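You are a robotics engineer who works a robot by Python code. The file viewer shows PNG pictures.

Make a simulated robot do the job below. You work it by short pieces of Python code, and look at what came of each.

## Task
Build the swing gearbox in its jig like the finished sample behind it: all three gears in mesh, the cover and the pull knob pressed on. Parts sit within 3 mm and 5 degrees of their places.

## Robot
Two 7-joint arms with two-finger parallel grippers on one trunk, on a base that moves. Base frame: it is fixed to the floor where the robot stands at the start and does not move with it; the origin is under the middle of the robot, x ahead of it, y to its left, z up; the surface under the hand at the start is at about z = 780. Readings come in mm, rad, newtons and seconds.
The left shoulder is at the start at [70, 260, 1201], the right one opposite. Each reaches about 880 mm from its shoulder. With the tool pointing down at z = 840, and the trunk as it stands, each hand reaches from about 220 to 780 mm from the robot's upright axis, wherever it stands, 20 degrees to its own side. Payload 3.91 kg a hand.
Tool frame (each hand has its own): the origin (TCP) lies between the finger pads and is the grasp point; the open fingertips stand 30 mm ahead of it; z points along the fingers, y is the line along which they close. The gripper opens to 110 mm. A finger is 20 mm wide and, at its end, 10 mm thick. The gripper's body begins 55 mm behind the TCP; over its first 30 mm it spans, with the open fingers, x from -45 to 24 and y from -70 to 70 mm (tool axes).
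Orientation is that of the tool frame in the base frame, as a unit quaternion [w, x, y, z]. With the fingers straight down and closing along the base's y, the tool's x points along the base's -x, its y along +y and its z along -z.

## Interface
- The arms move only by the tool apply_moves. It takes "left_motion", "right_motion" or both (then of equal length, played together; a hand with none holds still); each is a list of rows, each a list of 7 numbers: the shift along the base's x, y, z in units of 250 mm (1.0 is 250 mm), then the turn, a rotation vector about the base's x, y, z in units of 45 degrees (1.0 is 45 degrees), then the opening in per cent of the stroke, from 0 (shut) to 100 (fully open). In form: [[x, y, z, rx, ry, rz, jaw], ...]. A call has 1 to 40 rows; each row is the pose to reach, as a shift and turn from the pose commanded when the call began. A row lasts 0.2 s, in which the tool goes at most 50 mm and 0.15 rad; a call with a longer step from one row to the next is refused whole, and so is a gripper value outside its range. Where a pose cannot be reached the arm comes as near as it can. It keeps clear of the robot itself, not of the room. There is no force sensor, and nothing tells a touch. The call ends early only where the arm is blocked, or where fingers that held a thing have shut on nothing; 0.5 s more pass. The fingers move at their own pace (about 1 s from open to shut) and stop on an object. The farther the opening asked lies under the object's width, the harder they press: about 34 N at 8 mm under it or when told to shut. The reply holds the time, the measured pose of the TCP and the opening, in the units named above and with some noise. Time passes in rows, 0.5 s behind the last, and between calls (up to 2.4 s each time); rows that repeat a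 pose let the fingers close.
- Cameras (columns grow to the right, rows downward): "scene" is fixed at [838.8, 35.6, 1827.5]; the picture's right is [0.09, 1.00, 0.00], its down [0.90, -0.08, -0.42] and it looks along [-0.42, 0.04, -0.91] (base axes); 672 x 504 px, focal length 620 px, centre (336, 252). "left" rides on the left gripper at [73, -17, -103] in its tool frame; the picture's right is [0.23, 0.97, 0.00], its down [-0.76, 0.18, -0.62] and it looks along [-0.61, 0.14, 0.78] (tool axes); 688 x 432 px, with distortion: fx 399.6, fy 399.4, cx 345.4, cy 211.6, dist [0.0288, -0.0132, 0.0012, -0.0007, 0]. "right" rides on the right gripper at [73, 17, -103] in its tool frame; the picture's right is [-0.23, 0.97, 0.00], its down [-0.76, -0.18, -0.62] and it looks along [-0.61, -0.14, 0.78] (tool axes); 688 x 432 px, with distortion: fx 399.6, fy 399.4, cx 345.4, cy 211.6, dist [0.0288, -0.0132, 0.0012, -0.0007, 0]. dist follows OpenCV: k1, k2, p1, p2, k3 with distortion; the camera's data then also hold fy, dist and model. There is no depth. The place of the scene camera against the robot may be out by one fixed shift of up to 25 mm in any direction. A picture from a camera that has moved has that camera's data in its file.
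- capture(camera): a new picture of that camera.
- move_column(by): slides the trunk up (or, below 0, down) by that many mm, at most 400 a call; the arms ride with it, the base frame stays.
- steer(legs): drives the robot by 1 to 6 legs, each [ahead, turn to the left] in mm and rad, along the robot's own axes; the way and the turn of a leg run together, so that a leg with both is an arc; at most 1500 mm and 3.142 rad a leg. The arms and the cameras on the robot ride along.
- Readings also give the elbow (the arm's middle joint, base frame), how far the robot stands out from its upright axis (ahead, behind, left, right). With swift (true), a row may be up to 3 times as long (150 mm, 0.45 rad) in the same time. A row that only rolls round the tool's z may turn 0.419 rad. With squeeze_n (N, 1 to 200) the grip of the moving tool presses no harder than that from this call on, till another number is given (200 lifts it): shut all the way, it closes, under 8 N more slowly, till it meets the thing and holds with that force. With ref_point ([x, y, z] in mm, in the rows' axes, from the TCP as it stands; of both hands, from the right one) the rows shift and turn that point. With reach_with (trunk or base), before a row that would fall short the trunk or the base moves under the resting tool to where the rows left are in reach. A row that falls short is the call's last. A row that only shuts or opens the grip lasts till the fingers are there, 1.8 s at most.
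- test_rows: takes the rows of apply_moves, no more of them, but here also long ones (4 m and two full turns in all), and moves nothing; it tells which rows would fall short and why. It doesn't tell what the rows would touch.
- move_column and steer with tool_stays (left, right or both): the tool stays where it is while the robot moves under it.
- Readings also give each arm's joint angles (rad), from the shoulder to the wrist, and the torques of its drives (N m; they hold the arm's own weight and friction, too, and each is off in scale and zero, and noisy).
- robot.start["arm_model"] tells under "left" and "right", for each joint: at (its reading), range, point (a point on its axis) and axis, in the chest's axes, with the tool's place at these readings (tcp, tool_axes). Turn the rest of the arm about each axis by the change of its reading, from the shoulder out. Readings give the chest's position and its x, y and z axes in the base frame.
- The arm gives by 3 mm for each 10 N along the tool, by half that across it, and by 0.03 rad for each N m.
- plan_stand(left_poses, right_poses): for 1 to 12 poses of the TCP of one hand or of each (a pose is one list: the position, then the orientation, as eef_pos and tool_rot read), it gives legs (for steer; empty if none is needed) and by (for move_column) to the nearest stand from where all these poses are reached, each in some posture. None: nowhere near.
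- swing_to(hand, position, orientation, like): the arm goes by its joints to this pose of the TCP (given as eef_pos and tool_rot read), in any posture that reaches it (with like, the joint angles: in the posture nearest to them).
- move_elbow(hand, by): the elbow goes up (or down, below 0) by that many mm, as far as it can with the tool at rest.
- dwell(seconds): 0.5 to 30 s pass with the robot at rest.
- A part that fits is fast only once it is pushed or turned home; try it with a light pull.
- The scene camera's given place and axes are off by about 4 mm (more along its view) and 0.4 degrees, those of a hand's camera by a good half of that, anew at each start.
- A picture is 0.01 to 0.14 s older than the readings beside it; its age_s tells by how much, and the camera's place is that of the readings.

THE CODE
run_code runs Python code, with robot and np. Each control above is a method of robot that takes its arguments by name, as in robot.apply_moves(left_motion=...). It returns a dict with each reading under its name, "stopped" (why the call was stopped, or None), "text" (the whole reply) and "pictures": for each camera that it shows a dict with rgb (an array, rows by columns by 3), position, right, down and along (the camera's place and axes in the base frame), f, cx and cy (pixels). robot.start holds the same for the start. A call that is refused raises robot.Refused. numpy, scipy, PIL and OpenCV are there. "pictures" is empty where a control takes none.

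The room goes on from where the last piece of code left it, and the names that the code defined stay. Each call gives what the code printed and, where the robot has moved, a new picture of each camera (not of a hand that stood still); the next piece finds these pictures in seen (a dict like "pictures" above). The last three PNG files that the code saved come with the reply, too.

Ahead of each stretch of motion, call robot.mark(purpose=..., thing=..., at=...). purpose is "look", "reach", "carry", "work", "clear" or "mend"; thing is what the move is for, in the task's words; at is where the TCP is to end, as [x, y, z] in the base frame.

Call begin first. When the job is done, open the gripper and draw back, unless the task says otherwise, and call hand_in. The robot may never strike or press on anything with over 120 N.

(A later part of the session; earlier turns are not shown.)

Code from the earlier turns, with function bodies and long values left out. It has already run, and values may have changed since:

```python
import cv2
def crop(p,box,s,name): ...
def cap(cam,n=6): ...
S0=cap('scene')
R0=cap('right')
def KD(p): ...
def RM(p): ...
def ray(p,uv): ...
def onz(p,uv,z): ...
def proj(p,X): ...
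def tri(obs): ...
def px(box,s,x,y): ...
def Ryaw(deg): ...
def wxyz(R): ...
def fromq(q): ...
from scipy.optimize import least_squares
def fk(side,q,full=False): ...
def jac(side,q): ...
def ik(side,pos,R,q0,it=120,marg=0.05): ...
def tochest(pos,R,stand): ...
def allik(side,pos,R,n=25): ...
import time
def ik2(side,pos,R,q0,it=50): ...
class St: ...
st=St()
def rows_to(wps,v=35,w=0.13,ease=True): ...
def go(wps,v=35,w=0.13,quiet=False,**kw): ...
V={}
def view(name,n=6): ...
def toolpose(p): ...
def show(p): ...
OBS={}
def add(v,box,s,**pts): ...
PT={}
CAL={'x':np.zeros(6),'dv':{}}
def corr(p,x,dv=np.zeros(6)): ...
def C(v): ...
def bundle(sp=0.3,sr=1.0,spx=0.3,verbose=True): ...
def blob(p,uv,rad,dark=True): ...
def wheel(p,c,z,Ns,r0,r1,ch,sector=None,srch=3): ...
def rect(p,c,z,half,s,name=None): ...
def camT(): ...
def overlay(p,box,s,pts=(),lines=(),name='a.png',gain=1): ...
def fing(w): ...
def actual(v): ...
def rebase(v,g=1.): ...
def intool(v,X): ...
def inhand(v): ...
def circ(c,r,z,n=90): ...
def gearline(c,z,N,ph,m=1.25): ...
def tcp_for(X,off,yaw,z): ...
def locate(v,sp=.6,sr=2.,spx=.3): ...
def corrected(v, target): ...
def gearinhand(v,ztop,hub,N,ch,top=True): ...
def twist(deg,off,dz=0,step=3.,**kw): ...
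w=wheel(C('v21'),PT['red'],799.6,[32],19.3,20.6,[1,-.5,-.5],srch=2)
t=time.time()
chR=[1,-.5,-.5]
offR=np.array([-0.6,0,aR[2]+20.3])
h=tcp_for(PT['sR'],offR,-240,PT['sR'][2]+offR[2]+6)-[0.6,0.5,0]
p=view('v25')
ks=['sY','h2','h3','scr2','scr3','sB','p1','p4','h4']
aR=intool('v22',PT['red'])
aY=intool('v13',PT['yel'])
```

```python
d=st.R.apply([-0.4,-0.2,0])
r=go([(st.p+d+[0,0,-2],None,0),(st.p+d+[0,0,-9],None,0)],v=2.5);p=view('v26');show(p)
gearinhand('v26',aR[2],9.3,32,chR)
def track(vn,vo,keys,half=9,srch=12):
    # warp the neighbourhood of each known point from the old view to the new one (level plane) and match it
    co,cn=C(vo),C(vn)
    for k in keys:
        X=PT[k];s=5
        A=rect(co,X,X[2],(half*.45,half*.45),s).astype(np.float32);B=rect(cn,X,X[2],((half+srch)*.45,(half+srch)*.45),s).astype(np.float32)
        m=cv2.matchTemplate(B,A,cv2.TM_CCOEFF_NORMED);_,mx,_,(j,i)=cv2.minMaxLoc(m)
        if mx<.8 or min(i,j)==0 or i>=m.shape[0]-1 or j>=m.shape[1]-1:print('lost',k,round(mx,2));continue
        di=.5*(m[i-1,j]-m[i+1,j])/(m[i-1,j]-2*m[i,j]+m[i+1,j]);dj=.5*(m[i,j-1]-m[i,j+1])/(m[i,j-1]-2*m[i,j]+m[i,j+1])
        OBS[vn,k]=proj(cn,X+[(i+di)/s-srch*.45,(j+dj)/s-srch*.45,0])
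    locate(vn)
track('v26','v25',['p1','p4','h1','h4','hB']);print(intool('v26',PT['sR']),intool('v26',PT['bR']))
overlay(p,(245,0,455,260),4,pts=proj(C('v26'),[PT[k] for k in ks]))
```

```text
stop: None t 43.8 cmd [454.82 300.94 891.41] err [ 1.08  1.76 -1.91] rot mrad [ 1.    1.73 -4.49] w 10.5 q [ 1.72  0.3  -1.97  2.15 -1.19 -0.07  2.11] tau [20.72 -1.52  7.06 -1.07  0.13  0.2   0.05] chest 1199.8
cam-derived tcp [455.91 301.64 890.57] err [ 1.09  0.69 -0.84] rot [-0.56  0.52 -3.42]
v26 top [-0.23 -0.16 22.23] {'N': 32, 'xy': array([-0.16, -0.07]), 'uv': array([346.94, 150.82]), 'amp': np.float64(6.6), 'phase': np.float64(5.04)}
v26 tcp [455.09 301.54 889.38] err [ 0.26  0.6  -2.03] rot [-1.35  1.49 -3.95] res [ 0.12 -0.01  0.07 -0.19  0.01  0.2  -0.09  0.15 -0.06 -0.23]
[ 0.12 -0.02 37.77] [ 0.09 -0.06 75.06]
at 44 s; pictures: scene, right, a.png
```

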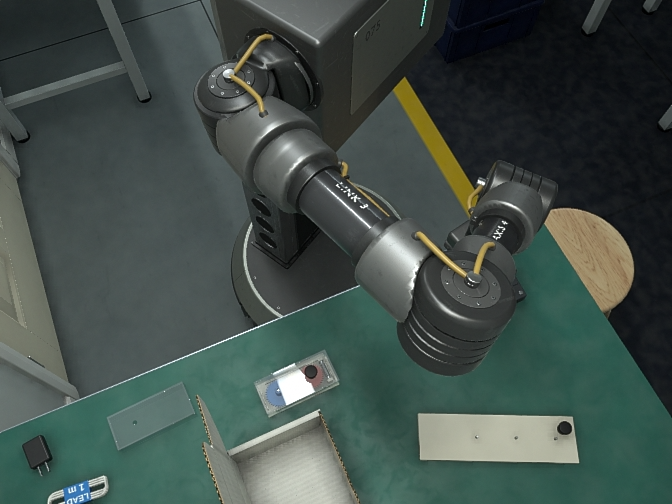

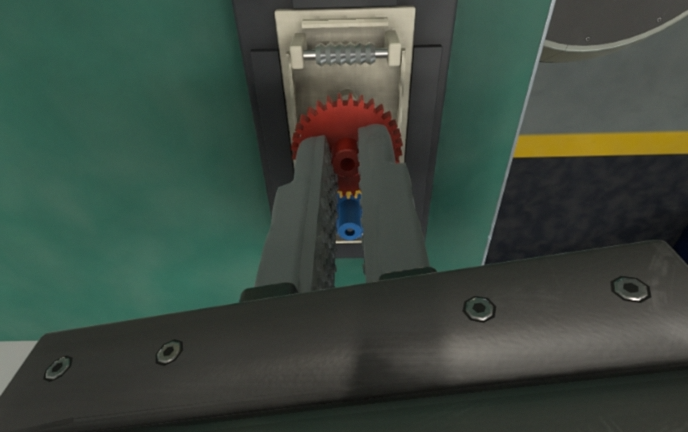

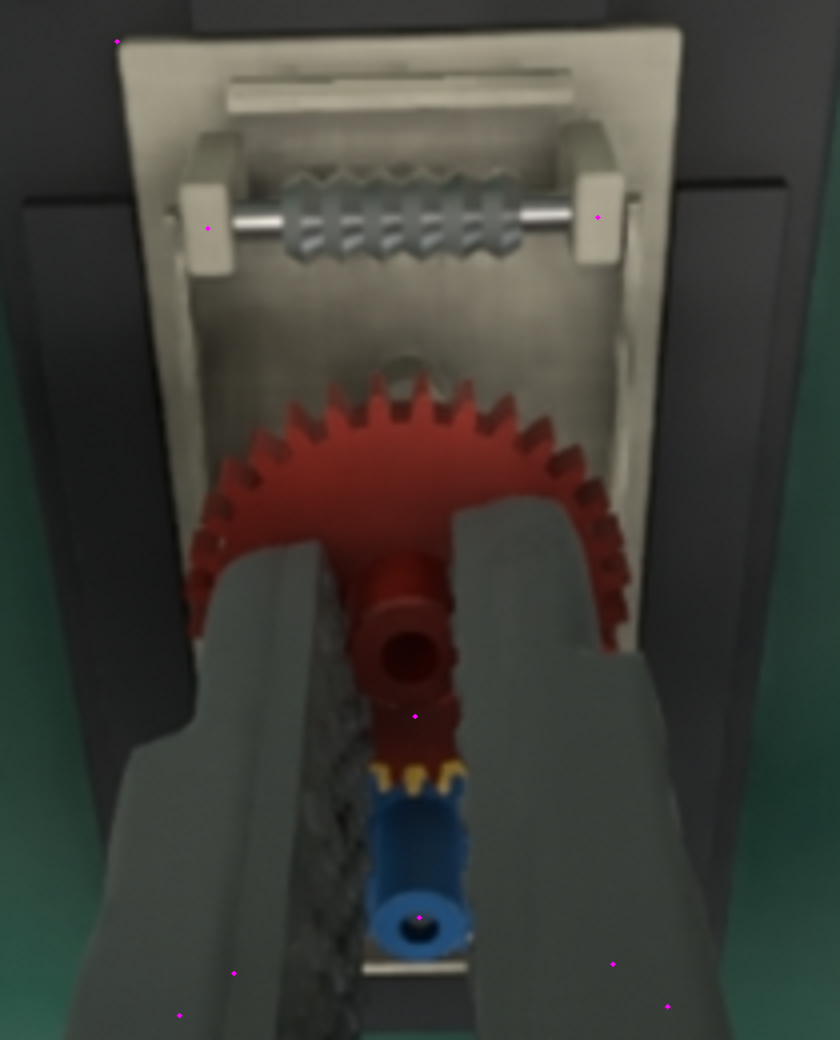

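```python
x,y=st.p[:2]+st.R.apply([.15,.1,0])[:2]
r=go([([x,y,866],-235.4,0),([x,y,864],None,0),([x,y,862.5],None,0)],v=6);p=view('v27');show(p)
gearinhand('v27',aR[2],9.3,32,chR,False)
track('v27','v26',['p1','p4','h1','h4','hB']);print(intool('v27',PT['sR']),intool('v27',PT['bR']))
overlay(p,(245,10,455,290),4,pts=proj(C('v27'),[PT[k] for k in ks]))
```

```text
stop: None t 45.6 cmd [454.81 300.76 862.5 ] err [ 0.29  1.54 -1.2 ] rot mrad [-0.84  2.7  -2.42] w 10.5 q [ 1.66  0.29 -2.    2.11 -1.17 -0.13  2.  ] tau [20.66 -1.6   7.06 -0.35  0.08  0.24  0.1 ] chest 1199.8
cam-derived tcp [455.5  300.86 860.4 ] err [ 0.68  0.09 -2.1 ] rot [-1.61  0.45 -2.9 ]
v27 top None {'N': 32, 'xy': array([-0.26, -0.1 ]), 'uv': array([346.92, 151.06]), 'amp': np.float64(6.9), 'phase': np.float64(5.0)}
lost hB 0.7
v27 tcp [454.93 301.2  860.93] err [ 0.12  0.43 -1.57] rot [-2.43  1.25 -2.9 ] res [-0.61  0.34  0.23  0.47  0.22 -0.37  0.04 -0.37]
[-0.07 -0.28  9.32] [-0.14 -0.34 46.6 ]
at 46 s; pictures: scene, right, a.png
```

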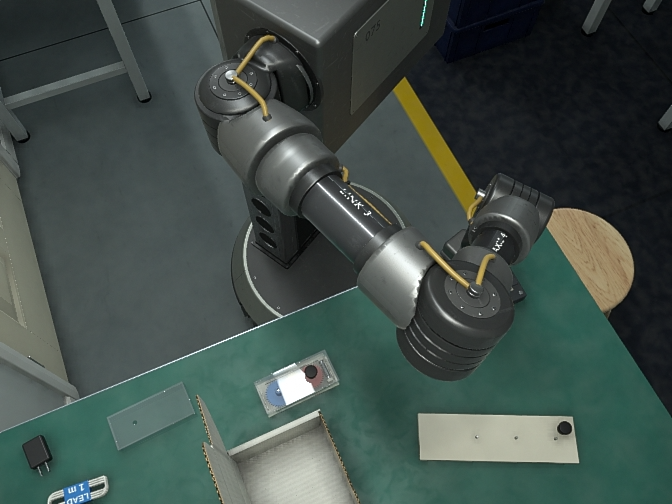

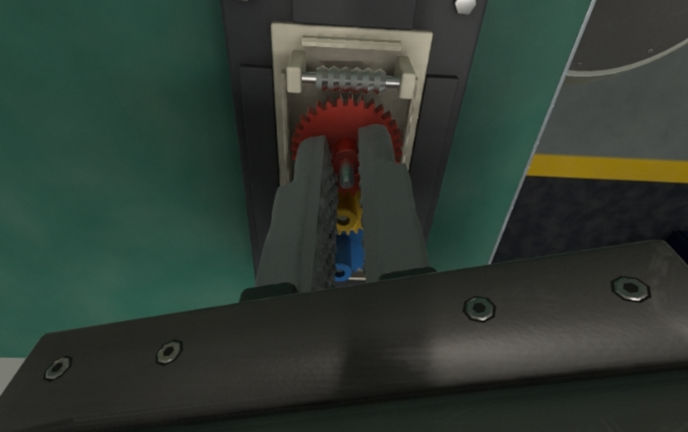

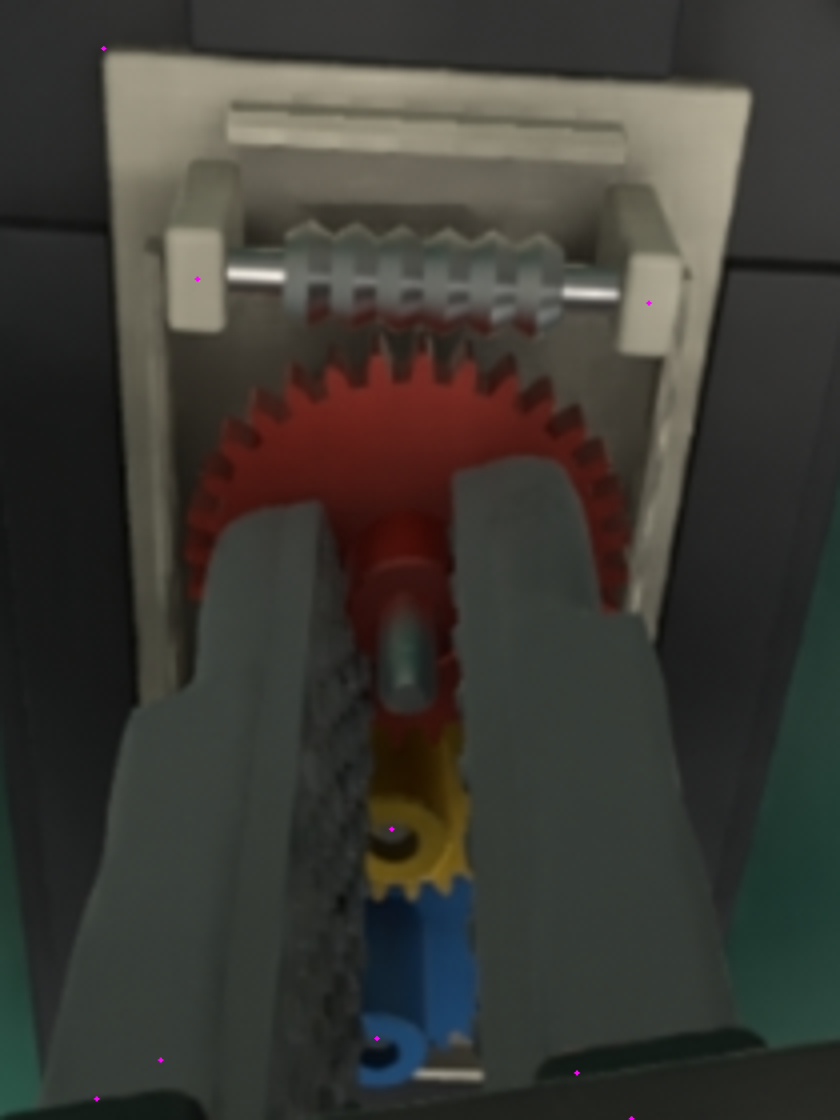

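```python
robot.mark(purpose='work',thing='red gear into mesh',at=[455,301,857])
r=twist(-22.5,[-0.2,-0.1,0],dz=-1.2);p=view('v28');show(p)
gearinhand('v28',aR[2],9.3,32,chR,False)
track('v28','v27',['p1','p4','h1','h4']);print(intool('v28',PT['sR']),intool('v28',PT['bR']))
overlay(p,(205,0,495,290),4,pts=proj(C('v28'),[PT[k] for k in ks+['sR','scr1']]))
```

```text
stop: None t 47.6 cmd [454.73 300.77 861.3 ] err [ 0.37  1.53 -1.6 ] rot mrad [-3.11  2.51 -2.98] w 10.5 q [ 1.65  0.3  -2.    2.1  -1.18 -0.13  2.38] tau [20.86 -1.62  7.2  -0.43  0.04  0.28  0.06] chest 1201.0
cam-derived tcp [456.19 301.37 859.6 ] err [ 1.47  0.6  -1.7 ] rot [-2.58  3.65 -3.3 ]
v28 top None {'N': 32, 'xy': array([-0.28, -0.13]), 'uv': array([346.87, 151.12]), 'amp': np.float64(9.5), 'phase': np.float64(5.02)}
lost p1 0.74
lost p4 0.79
v28 tcp [455.09 301.8  859.59] err [ 0.36  1.03 -1.71] rot [-2.04  5.23 -3.54] res [ 0.04  0.09  0.02 -0.08]
[0.4  0.02 7.98] [ 0.36 -0.15 45.27]
at 48 s; pictures: scene, right, a.png
```

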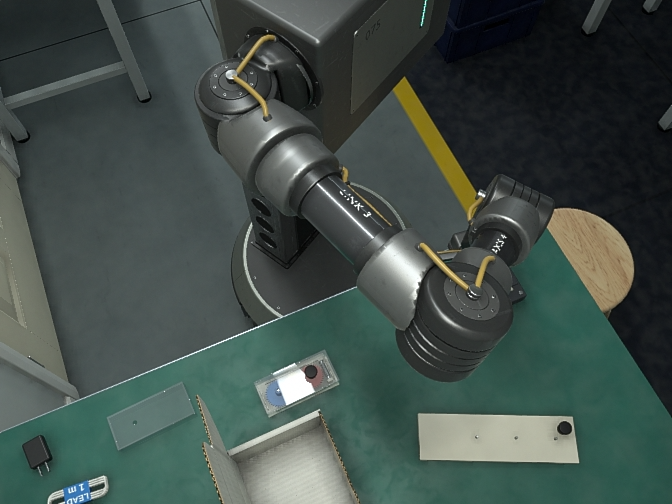

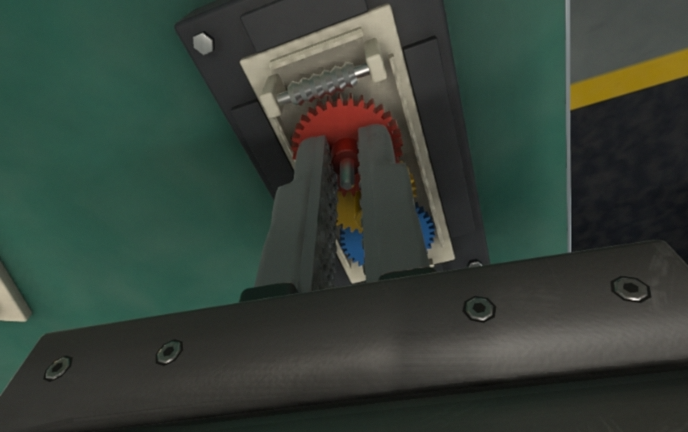

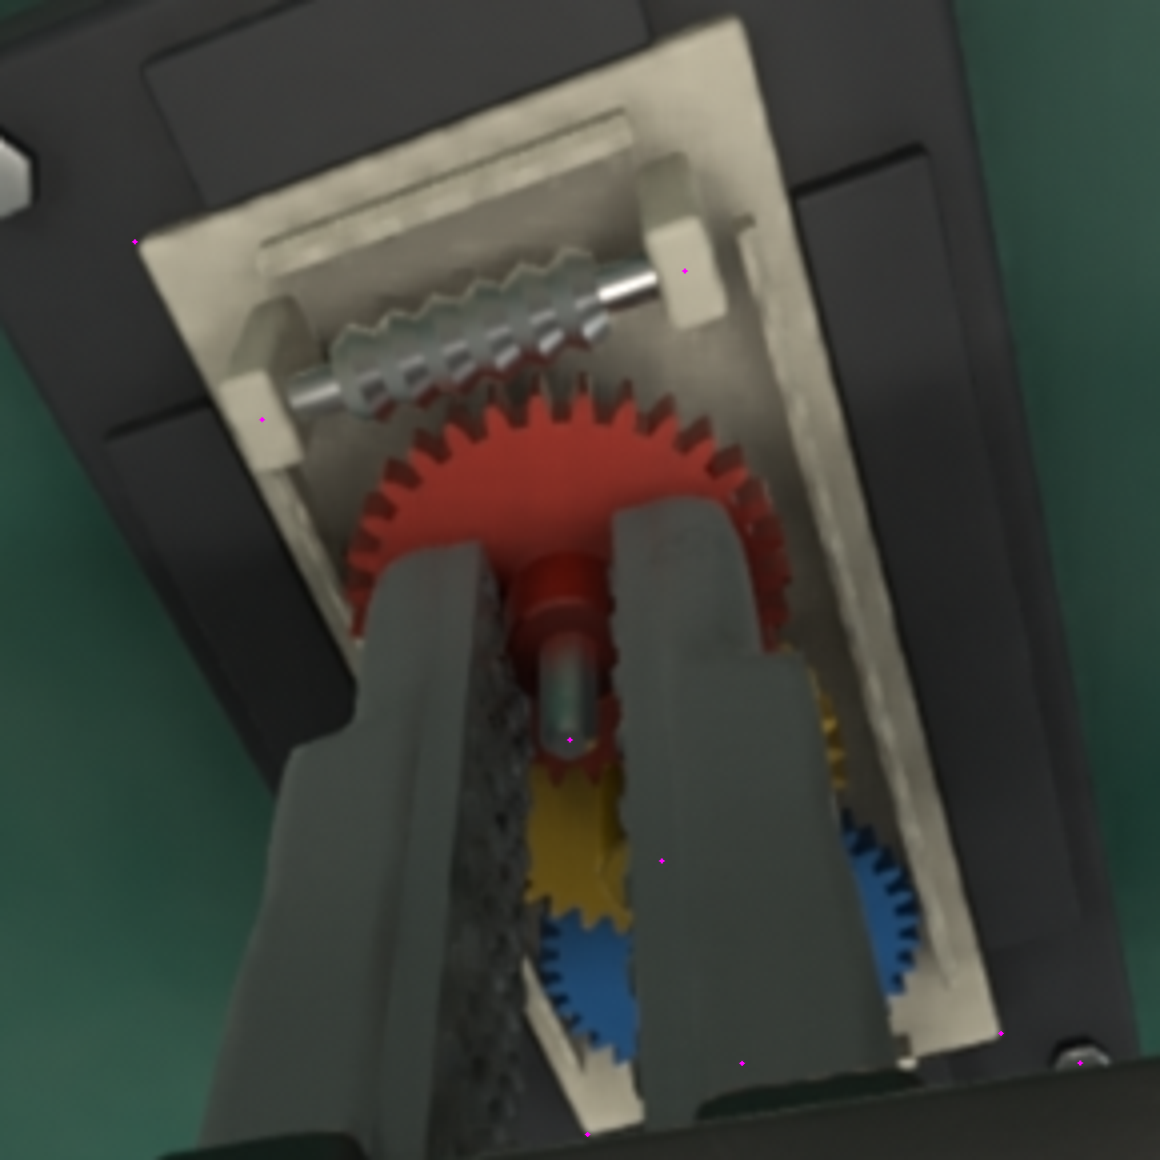

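```python
add('v28',(205,0),4,p4=(262,422),p1=(686,274),h4=(135,243),h1=(739,15),h2=(1001,1036),h3=(589,1137),sR=(569,741));locate('v28');print(intool('v28',PT['sR']))
r=go([(st.p+[0,0,-3.8],None,0)],v=1.5);p=view('v29');show(p)
gearinhand('v29',aR[2],9.3,32,chR,False)
track('v29','v28',['p1','p4','h1','h4','h2','h3']);print(intool('v29',PT['sR']),intool('v29',PT['bR']))
overlay(p,(205,0,495,290),4,pts=proj(C('v29'),[PT[k] for k in ks+['sR','scr1']]))
```

```text
v28 tcp [455.05 301.64 859.54] err [ 0.32  0.87 -1.76] rot [-3.42  4.32 -3.33] res [ 0.17 -0.23  0.14  0.28  0.1  -0.04 -0.3  -0.1   0.01 -0.05 -0.36 -0.11  0.14  0.26]
[ 0.24 -0.05  7.93]
stop: None t 48.5 cmd [454.73 300.77 857.5 ] err [ 0.47  2.03 -1.3 ] rot mrad [-1.85  4.07 -1.43] w 10.5 q [ 1.64  0.3  -2.    2.1  -1.18 -0.14  2.38] tau [19.3  -2.8   6.5  -1.04  0.03  0.27  0.01] chest 1201.0
cam-derived tcp [455.57 300.73 857.46] err [ 0.85 -0.04 -0.04] rot [ 0.86  2.   -0.79]
v29 top None {'N': 32, 'xy': array([-0.29, -0.18]), 'uv': array([346.75, 151.16]), 'amp': np.float64(9.5), 'phase': np.float64(5.12)}
v29 tcp [454.94 301.2  857.41] err [ 0.21  0.43 -0.09] rot [ 2.07  3.16 -1.53] res [-0.02  0.02 -0.22 -0.32  0.24  1.29 -0.11 -0.34 -0.11 -0.44  0.42  0.47]
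[-0.14 -0.23  5.8 ] [-0.04 -0.29 43.08]
at 49 s; pictures: scene, a.png
```

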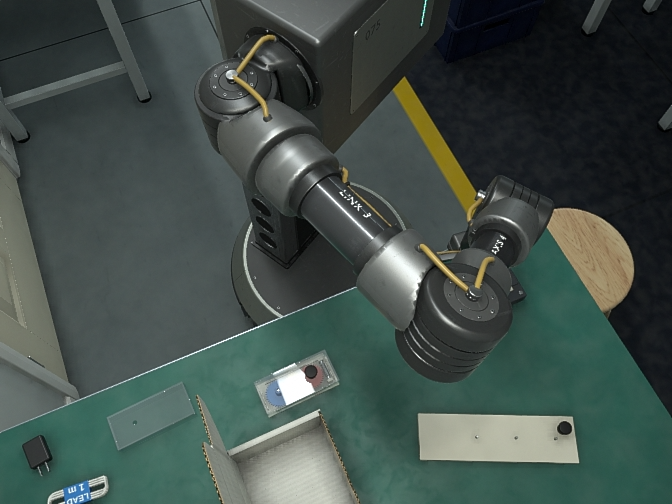

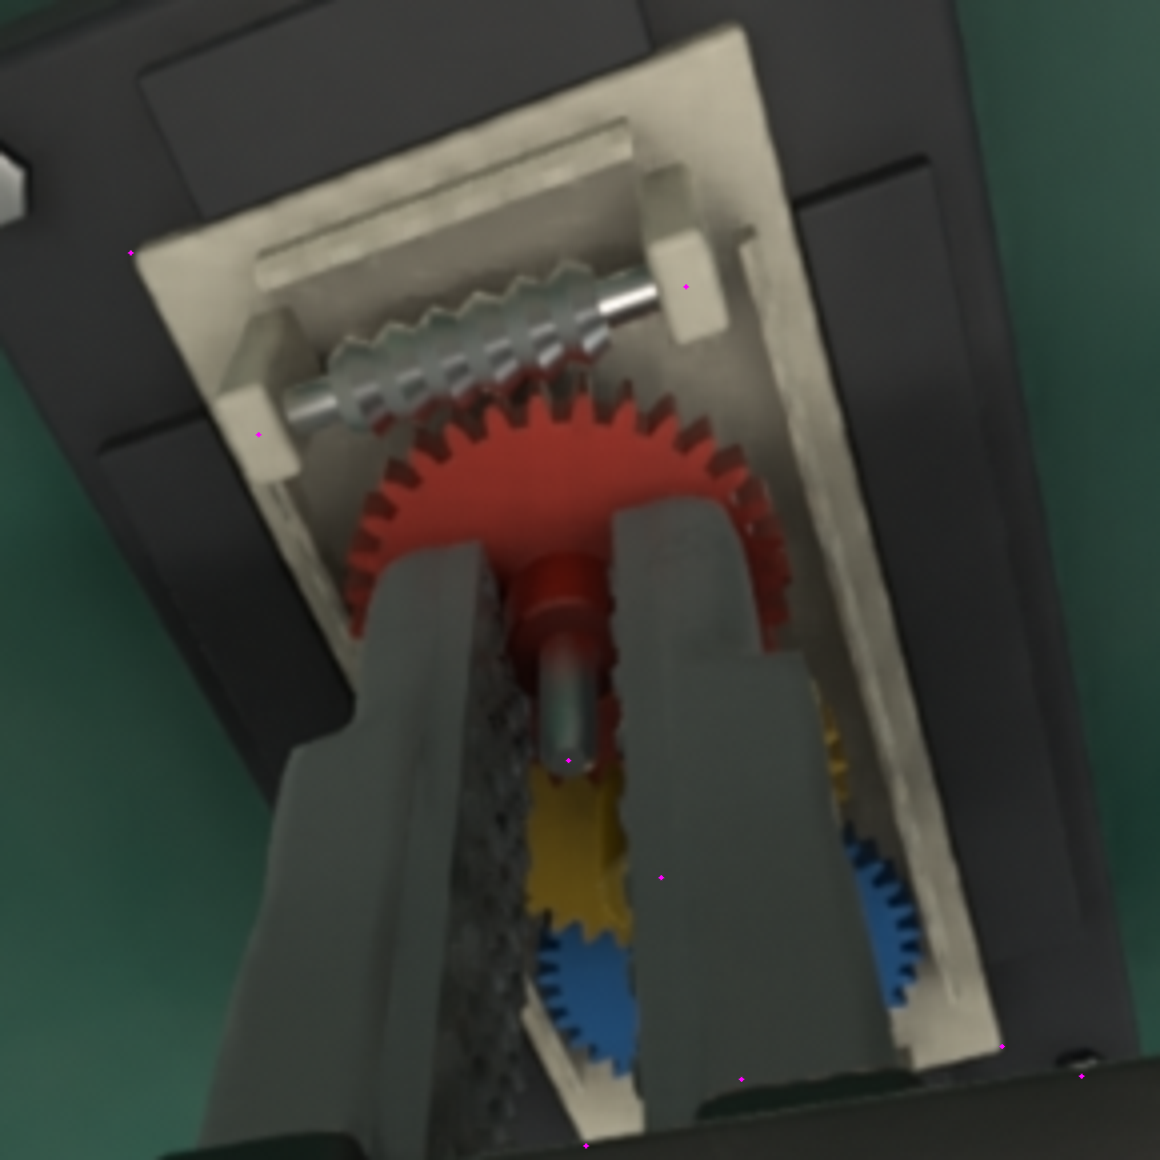

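```python
robot.mark(purpose='clear',thing='red gear',at=[455,301,910])
r=go([(None,None,17),(st.p+[0,0,55],None,45)],v=25);p=view('v30')
overlay(p,(205,0,495,270),4,pts=proj(C('v30'),[PT[k] for k in ks+['sR','scr1']]),name='c.png')
SO={'red':px((410,400),7,596,249),'blue':px((410,400),7,899,249),'yel':px((410,400),7,265,246),'tC':px((410,400),7,1140,117),'tD':px((410,400),7,1185,441),'tA':px((410,400),7,55,92),'tB':px((410,400),7,70,418),
'h1':px((425,250),11,93,434),'h2':px((425,250),11,797,135),'h3':px((425,250),11,976,435),'h4':px((425,250),11,263,750),'scr2':px((425,250),11,817,73),'scr3':px((425,250),11,1053,466),'sR':px((425,250),11,440,402),'sY':px((425,250),11,576,377),'sB':px((425,250),11,746,302)}
s=least_squares(lambda d:np.r_[d[:3]/15,d[3:]/7,(proj(corr(S0,np.zeros(6),d),[PT[k] for k in SO])-np.array(list(SO.values()))).ravel()/.3],np.zeros(6));print(s.x,s.fun[6:].std()*.3)
SC=corr(S0,np.zeros(6),s.x);dS=s.x;RC=corr(R0,CAL['x'])
covS={'k1':(95,380),'k2':(695,92),'k3':(800,345),'k4':(188,642),'kh':(319,420)}
for k,a in (('k1',(103,478)),('k2',(611,113)),('k3',(850,355))):print(k,tri([(SC,px((95,370),8,*covS[k])),(RC,px((125,120),7,*a))]))
for k,a in covS.items():print(k,onz(SC,px((95,370),8,*a),811))
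crop(S0,(170,380,380,504),6,'a.png');crop(R0,(230,140,490,310),5,'b.png')
```

```text
stop: None t 50.0 cmd [454.73 300.77 912.5 ] err [ 1.47  3.63 -1.9 ] rot mrad [-1.56  1.26 -1.43] w 49.6 q [ 1.75  0.32 -1.93  2.17 -1.23 -0.02  2.44] tau [20.42 -2.68  6.96 -1.56  0.04  0.37  0.01] chest 1200.9
[-4.29  8.18 22.06 -1.78  1.48 -2.7 ] 0.23508857718797024
k1 (array([ 612.51, -316.79,  809.74]), [0.37, 0.37])
k2 (array([ 564.18, -194.16,  808.79]), [0.7, 0.7])
k3 (array([ 618.91, -172.62,  808.61]), [0.12, 0.12])
k1 [ 612.58 -316.7   811.  ]
k2 [ 564.47 -194.33  811.  ]
k3 [ 619.36 -172.24  811.  ]
k4 [ 666.71 -294.89  811.  ]
kh [ 625.12 -270.45  811.  ]
at 50 s; pictures: scene, right, c.png, a.png, b.png
```

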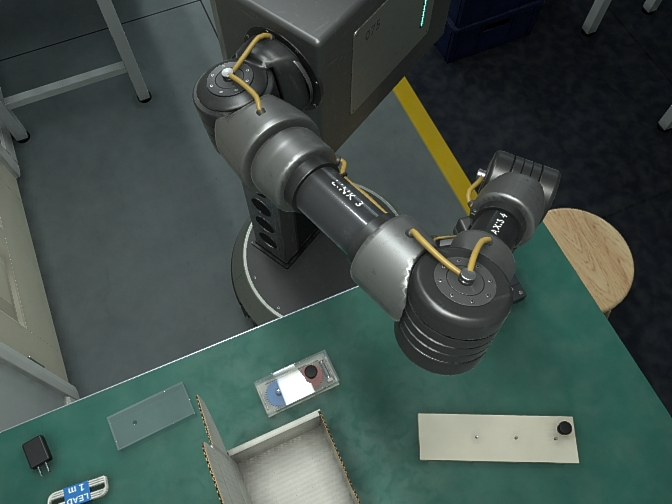

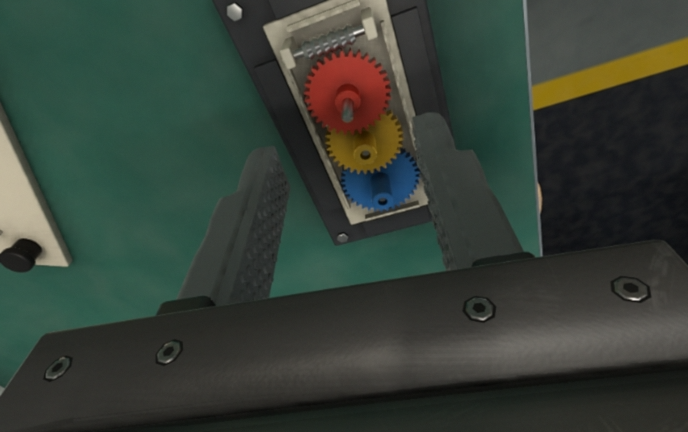

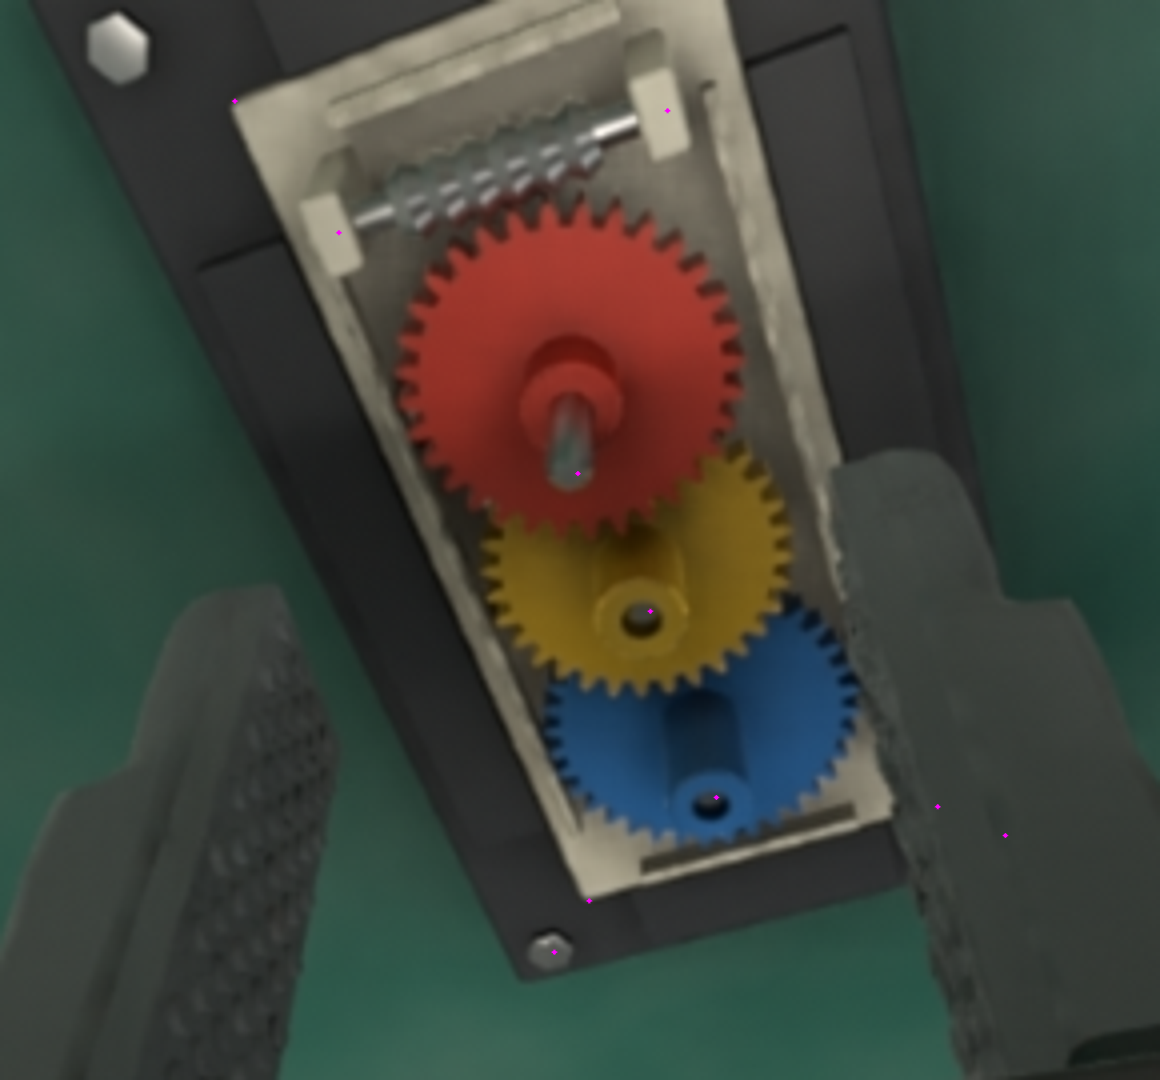

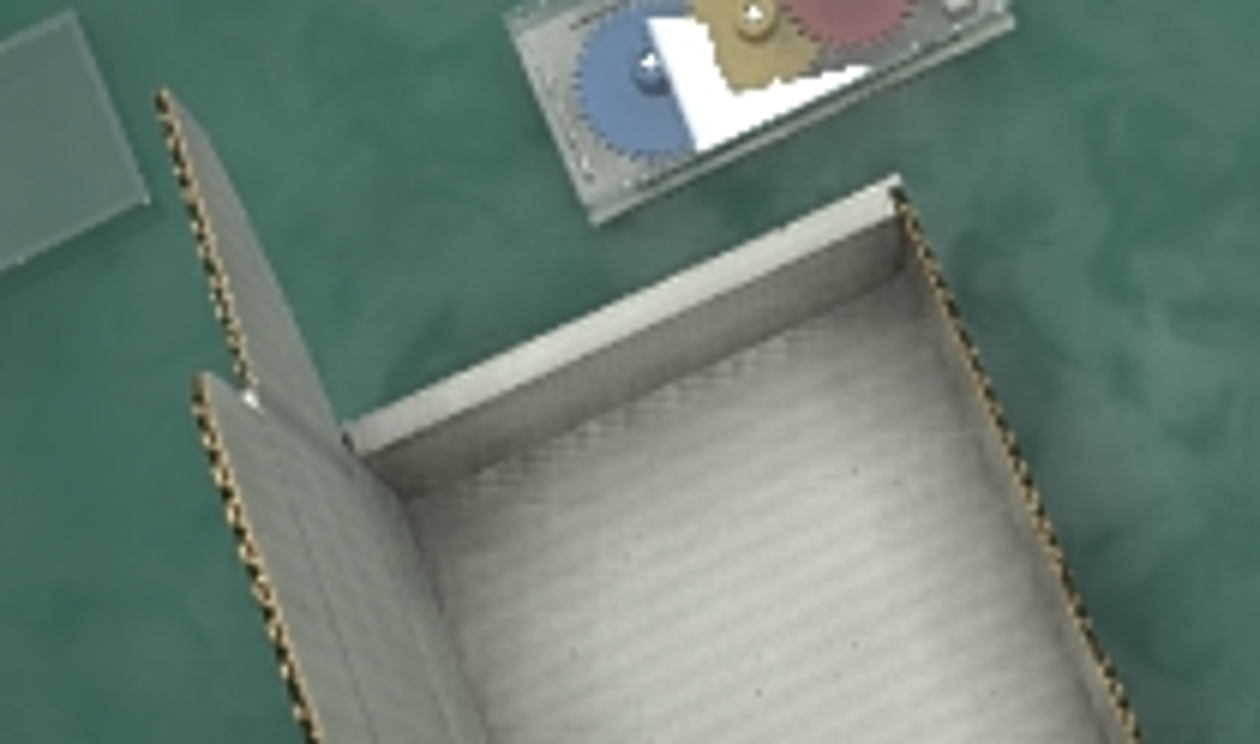

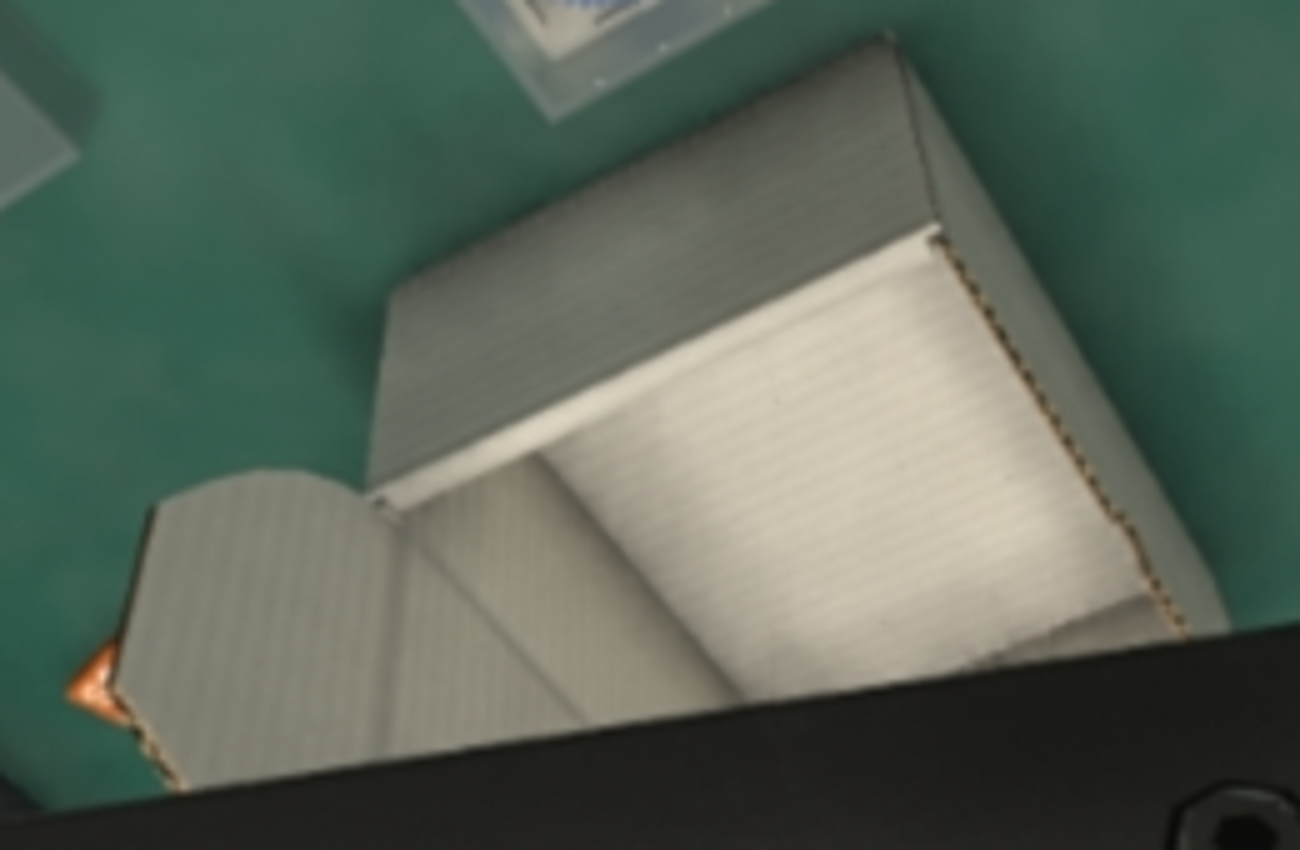

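```python
bs=(170,380);br=(230,140)
F1=tri([(SC,px(bs,6,162,92)),(RC,px(br,5,112,690))]);print('flap top',F1)
B1=tri([(SC,px(bs,6,340,432)),(RC,px(br,5,365,497))]);B2=tri([(SC,px(bs,6,898,172)),(RC,px(br,5,938,222))]);print(B1,B2)
for z in (1000,1050,1100,1150):print(z,onz(SC,px(bs,6,250,400),z),onz(SC,px(bs,6,200,375),z),onz(SC,px(bs,6,312,740),z))
print('table',tri([(SC,px(bs,6,162,92)),(RC,px(br,5,152,505))]))
bs=(240,335);br=(300,45)
for n,a,b in [('s knob',(568,290),(677,482)),('s yel',(445,378),(506,516)),('s blue',(306,443),(345,610)),('cover c',(112,382),(88,582)),('cover c',(795,360),(963,450)),('cover c',(676,118),(800,140))]:
    print(n,tri([(SC,px(bs,8,*a)),(RC,px(br,7,*b))]))
cp=np.array(st.last['chest position']);cR=np.array(st.last['chest axes']).T;print(cp,cR)
q=np.array(st.last['right_joint angles'])
for pos,yw in [([455,301,912],-258),([490,150,930],-255),([520,0,930],-252),([525,-140,930],-250),([560,-230,920],-248.5),([615,-245,890],-248.5),([615,-245,820],-248.5)]:
    q,e=ik('right',cR.T@(np.array(pos)-cp),cR.T@Ryaw(yw).as_matrix(),q);pts=fk('right',q,True)[2]@cR.T+cp
    print(pos,round(e,1),q,'elbow',pts[3].round(),'j5',pts[4].round(),'j6',pts[5].round())
```

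```text
flap top (array([ 631.3 , -133.65,  986.39]), [0.65, 0.65])
(array([ 694.33, -113.59,  871.02]), [1.69, 1.69]) (array([643.68,  33.17, 871.43]), [0.67, 0.67])
1000 [ 704.44 -110.97 1000.  ] [ 698.05 -121.9  1000.  ] [ 775.4  -98.6 1000. ]
1050 [ 712.1  -101.86 1050.  ] [ 706.08 -112.15 1050.  ] [ 778.88  -90.22 1050.  ]
1100 [ 719.75  -92.76 1100.  ] [ 714.11 -102.4  1100.  ] [ 782.36  -81.84 1100.  ]
1150 [ 727.41  -83.65 1150.  ] [ 722.15  -92.65 1150.  ] [ 785.84  -73.46 1150.  ]
table (array([ 623.38, -136.48,  945.09]), [5.06, 5.06])
s knob (array([573.73,  23.88, 833.59]), [0.4, 0.4])
s yel (array([584.1 ,  -3.77, 810.83]), [0.35, 0.35])
s blue (array([594.88, -33.52, 810.45]), [0.15, 0.15])
cover c (array([578.81, -73.37, 813.46]), [0.35, 0.35])
cover c (array([588.14,  69.85, 813.76]), [0.43, 0.43])
cover c (array([533.45,  49.96, 813.59]), [0.04, 0.04])
[  83.6   91.7 1200.9] [[ 0.68 -0.74 -0.  ]
 [ 0.74  0.68  0.  ]
 [ 0.   -0.    1.  ]]
[455, 301, 912] 0.0 [ 1.75  0.32 -1.92  2.18 -1.23 -0.02  2.45] elbow [ 636.  174. 1258.] j5 [ 456.  302. 1179.] j6 [ 455.  301. 1102.]
[490, 150, 930] 31.7 [ 2.11  0.49 -2.52  2.46 -0.78 -0.09  2.24] elbow [ 649.   83. 1355.] j5 [ 521.  186. 1188.] j6 [ 514.  177. 1112.]
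[520, 0, 930] 73.8 [ 2.21  1.3  -2.52  2.46 -1.22 -0.02  1.57] elbow [ 662. -195. 1251.] j5 [ 612.   19. 1171.] j6 [ 601.   17. 1095.]
[525, -140, 930] 52.3 [ 1.45  2.06 -1.62  2.46 -1.42  0.01  0.88] elbow [ 480. -378. 1218.] j5 [ 583. -171. 1182.] j6 [ 578. -168. 1105.]
[560, -230, 920] 0.0 [ 1.44  2.26 -1.62  2.39 -1.4  -0.06  0.58] elbow [ 407. -402. 1228.] j5 [ 564. -233. 1187.] j6 [ 560. -230. 1110.]
[615, -245, 890] 0.1 [ 1.49  2.16 -1.74  2.14 -1.35 -0.09  0.42] elbow [ 442. -393. 1210.] j5 [ 620. -250. 1157.] j6 [ 615. -245. 1080.]
[615, -245, 820] 0.0 [ 1.59  2.11 -2.05  2.03 -1.15 -0.21  0.34] elbow [ 458. -387. 1184.] j5 [ 625. -257. 1086.] j6 [ 615. -245. 1010.]
at 50 s; pictures: none, as the robot has not moved
```

```python
path=[([455,301,912],-258),([480,220,930],-256),([500,150,930],-255),([515,75,930],-253),([525,0,930],-252),([522,-70,930],-251),([522,-140,930],-250),([540,-200,930],-249),([570,-240,920],-248.5),([615,-245,890],-248.5),([615,-245,820],-248.5)]
for dz in (120,170,220):
    print(dz);q=np.array(st.last['right_joint angles']);c=cp+[0,0,dz]
    for pos,yw in path:
        q,e,m=ik2('right',cR.T@(np.array(pos)-c),cR.T@Ryaw(yw).as_matrix(),q,it=12);pts=fk('right',q,True)[2]@cR.T+c
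        print(pos,round(e,1),round(m,2),q,'elbow',pts[3].round(),'j5',pts[4].round())
```

```text
120
[455, 301, 912] 0.0 0.42 [ 1.55  0.26 -2.13  1.99 -1.05 -0.24  2.3 ] elbow [ 626.  194. 1297.] j5 [ 466.  316. 1177.]
[480, 220, 930] 0.0 0.28 [ 1.58  0.46 -2.17  2.24 -1.07 -0.35  2.27] elbow [ 666.  129. 1308.] j5 [ 495.  241. 1193.]
[500, 150, 930] 0.0 0.14 [ 1.56  0.65 -2.22  2.37 -1.09 -0.45  2.17] elbow [ 691.   57. 1300.] j5 [ 522.  176. 1190.]
[515, 75, 930] 0.0 0.04 [ 1.54  0.9  -2.26  2.47 -1.09 -0.55  1.97] elbow [ 701.  -38. 1293.] j5 [ 546.  101. 1186.]
[525, 0, 930] 0.0 -0.0 [ 1.51  1.22 -2.27  2.51 -1.08 -0.61  1.66] elbow [ 681. -156. 1291.] j5 [ 566.   17. 1184.]
[522, -70, 930] 0.0 -0.0 [ 1.45  1.54 -2.25  2.52 -1.03 -0.62  1.3 ] elbow [ 623. -264. 1297.] j5 [ 567.  -67. 1183.]
[522, -140, 930] 0.0 0.06 [ 1.4   1.86 -2.21  2.45 -0.95 -0.55  0.87] elbow [ 537. -347. 1317.] j5 [ 560. -154. 1186.]
[540, -200, 930] 0.0 0.2 [ 1.35  2.05 -2.14  2.31 -0.89 -0.4   0.55] elbow [ 477. -380. 1337.] j5 [ 564. -219. 1191.]
[570, -240, 920] 0.0 0.37 [ 1.28  2.06 -2.12  2.14 -0.79 -0.28  0.38] elbow [ 475. -380. 1350.] j5 [ 585. -256. 1184.]
[615, -245, 890] 0.0 0.47 [ 1.11  1.89 -2.1   1.96 -0.61 -0.18  0.38] elbow [ 531. -349. 1349.] j5 [ 625. -255. 1156.]
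[615, -245, 820] 0.0 0.57 [ 0.65  1.65 -2.    1.81 -0.23 -0.17  0.46] elbow [ 595. -298. 1314.] j5 [ 625. -254. 1086.]
170
[455, 301, 912] 0.0 0.43 [ 1.41  0.26 -2.12  1.87 -1.04 -0.31  2.19] elbow [ 623.  188. 1297.] j5 [ 471.  318. 1176.]
[480, 220, 930] 0.0 0.4 [ 1.43  0.47 -2.15  2.12 -1.06 -0.43  2.16] elbow [ 664.  121. 1306.] j5 [ 502.  244. 1191.]
[500, 150, 930] 0.0 0.27 [ 1.39  0.67 -2.16  2.24 -1.07 -0.53  2.04] elbow [ 687.   45. 1299.] j5 [ 529.  176. 1187.]
[515, 75, 930] 0.0 0.18 [ 1.33  0.92 -2.17  2.33 -1.04 -0.63  1.81] elbow [ 694.  -51. 1296.] j5 [ 554.   98. 1183.]
[525, 0, 930] 0.0 0.14 [ 1.24  1.21 -2.14  2.37 -0.95 -0.68  1.49] elbow [ 674. -159. 1304.] j5 [ 572.   11. 1180.]
[522, -70, 930] 0.0 0.14 [ 1.11  1.47 -2.11  2.37 -0.77 -0.69  1.12] elbow [ 633. -247. 1327.] j5 [ 571.  -76. 1180.]
[522, -140, 930] 0.0 0.19 [ 0.96  1.68 -2.12  2.32 -0.52 -0.61  0.73] elbow [ 588. -305. 1366.] j5 [ 561. -161. 1183.]
[540, -200, 930] 0.0 0.31 [ 0.82  1.8  -2.08  2.2  -0.36 -0.44  0.5 ] elbow [ 563. -326. 1400.] j5 [ 565. -221. 1190.]
[570, -240, 920] 0.0 0.47 [ 0.65  1.8  -1.99  2.05 -0.25 -0.28  0.43] elbow [ 569. -319. 1409.] j5 [ 586. -255. 1184.]
[615, -245, 890] 0.0 0.65 [ 0.46  1.7  -1.79  1.86 -0.24 -0.17  0.47] elbow [ 593. -300. 1384.] j5 [ 625. -254. 1156.]
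[615, -245, 820] 0.0 0.85 [ 0.17  1.51 -1.6   1.67 -0.14 -0.15  0.48] elbow [ 605. -281. 1318.] j5 [ 624. -253. 1087.]
220
[455, 301, 912] 0.0 0.45 [ 1.28  0.27 -2.09  1.73 -1.02 -0.37  2.06] elbow [ 615.  177. 1299.] j5 [ 477.  319. 1174.]
[480, 220, 930] 0.0 0.43 [ 1.29  0.48 -2.11  1.98 -1.03 -0.49  2.02] elbow [ 657.  107. 1308.] j5 [ 508.  243. 1188.]
[500, 150, 930] 0.0 0.41 [ 1.23  0.69 -2.09  2.1  -1.02 -0.59  1.88] elbow [ 678.   29. 1303.] j5 [ 536.  173. 1184.]
[515, 75, 930] 0.0 0.33 [ 1.14  0.93 -2.06  2.19 -0.96 -0.67  1.64] elbow [ 682.  -65. 1304.] j5 [ 560.   92. 1181.]
[525, 0, 930] 0.0 0.29 [ 1.01  1.18 -2.01  2.22 -0.82 -0.71  1.32] elbow [ 665. -161. 1319.] j5 [ 575.    3. 1179.]
[522, -70, 930] 0.0 0.28 [ 0.84  1.38 -1.98  2.23 -0.59 -0.7   0.99] elbow [ 637. -233. 1346.] j5 [ 571.  -83. 1179.]
[522, -140, 930] 0.0 0.33 [ 0.65  1.54 -1.97  2.18 -0.31 -0.62  0.67] elbow [ 611. -277. 1382.] j5 [ 560. -163. 1183.]
[540, -200, 930] 0.0 0.44 [ 0.48  1.63 -1.92  2.08 -0.15 -0.45  0.51] elbow [ 598. -294. 1410.] j5 [ 566. -222. 1190.]
[570, -240, 920] 0.0 0.59 [ 0.31  1.64 -1.8   1.92 -0.09 -0.29  0.46] elbow [ 599. -294. 1415.] j5 [ 586. -255. 1184.]
[615, -245, 890] 0.0 0.79 [ 0.19  1.56 -1.61  1.73 -0.16 -0.16  0.48] elbow [ 605. -285. 1388.] j5 [ 624. -253. 1156.]
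[615, -245, 820] 0.0 1.01 [ 0.02  1.38 -1.44  1.5  -0.15 -0.12  0.45] elbow [ 596. -275. 1318.] j5 [ 622. -252. 1087.]
at 50 s; pictures: none, as the robot has not moved
```

```python
robot.mark(purpose='reach',thing='cover',at=[615,-245,822])
r=robot.move_column(by=180,tool_stays='right');print(r['text']);st.last=r
rows,_=rows_to([(p_,y_,80) for p_,y_ in path[1:]],v=100,w=.4)
print(robot.test_rows(right_motion=rows)['text'])
p=view('v31');show(p)
```

```text
time: 53.2
left_eef_pos: [125.6, 723.4, 1267.3]
left_tool_rot: [0.001, -0.403, 0.915, 0.0]
left_width: 110.2
left_joint angles: [-0.644, 2.459, 0.524, 1.861, -1.037, 0.545, 2.527]
left_joint torques: [10.15, 10.05, 5.87, -6.73, -0.21, -0.13, 0.09]
left_elbow: [-88.4, 620.6, 1605.9]
right_eef_pos: [456.1, 302.5, 910.8]
right_tool_rot: [0.001, 0.777, -0.629, 0.001]
right_width: 49.6
right_joint angles: [1.384, 0.26, -2.117, 1.834, -1.033, -0.319, 2.155]
right_joint torques: [21.46, -2.2, 6.84, 0.8, -0.06, 0.29, 0.09]
right_elbow: [621.5, 187.1, 1297.5]
trunk travel left (down, up): [-892.0, 48.0]
robot x, y, heading: [87.3, 92.7, 0.824]
stands out: [547.0, 284.0, 570.0, 402.0]
chest position: [82.5, 91.8, 1381.7]
chest axes: [[0.676, 0.7369, -0.0002], [-0.7369, 0.676, -0.0001], [0.0, 0.0002, 1.0]]
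every row is in reach
cam-derived tcp [455.73 301.55 910.39] err [ 1.    0.79 -2.11] rot [-2.78  0.46 -0.75]
at 53 s; pictures: scene, left
```

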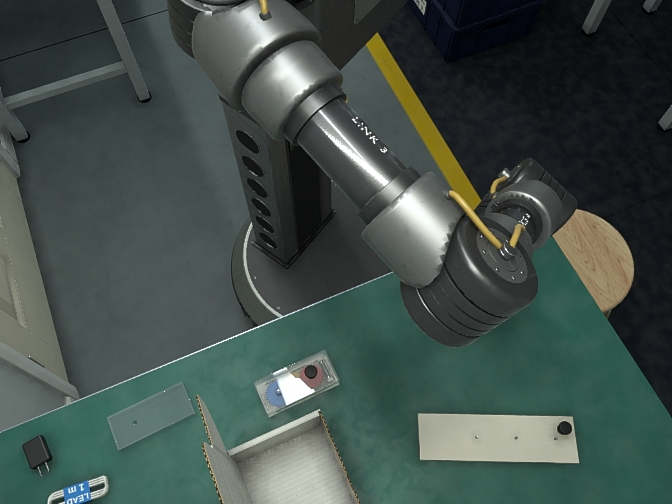

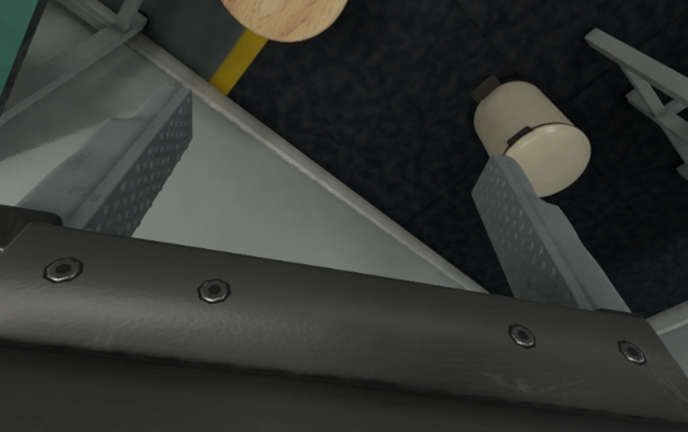

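```python
r=go([([485,220,920],-256,55),([510,120,922],-254,70),([524,-15,922],-252,85)],v=42);view('v32')
r=go([([516,-80,922],-251,85),([514,-140,922],-250,85),([532,-205,918],-249,85),([565,-245,910],-248.5,85)],v=40);p=view('v33');show(p)
crop(V['v32'],(60,0,400,290),4,'a.png')
```

```text
stop: None t 55.8 cmd [524. -15. 922.] err [0.8 2.2 0.5] rot mrad [-1.62  1.18 -3.16] w 93.8 q [ 1.18  1.23 -2.16  2.32 -0.84 -0.7   1.38] tau [ 9.07  2.81  4.09  2.44 -0.07  0.37  0.08] chest 1381.8
stop: None t 57.9 cmd [ 565. -245.  910.] err [ 0.7  2.6 -1.8] rot mrad [-1.65  1.13 -8.2 ] w 93.8 q [ 0.82  1.76 -2.18  2.   -0.23 -0.29  0.42] tau [-1.47 11.39  2.68  0.25 -0.03  0.2   0.08] chest 1381.8
cam-derived tcp [ 565.71 -244.27  909.78] err [ 0.71  0.73 -0.22] rot [-1.84  1.1  -6.19]
at 58 s; pictures: scene, right, a.png
```

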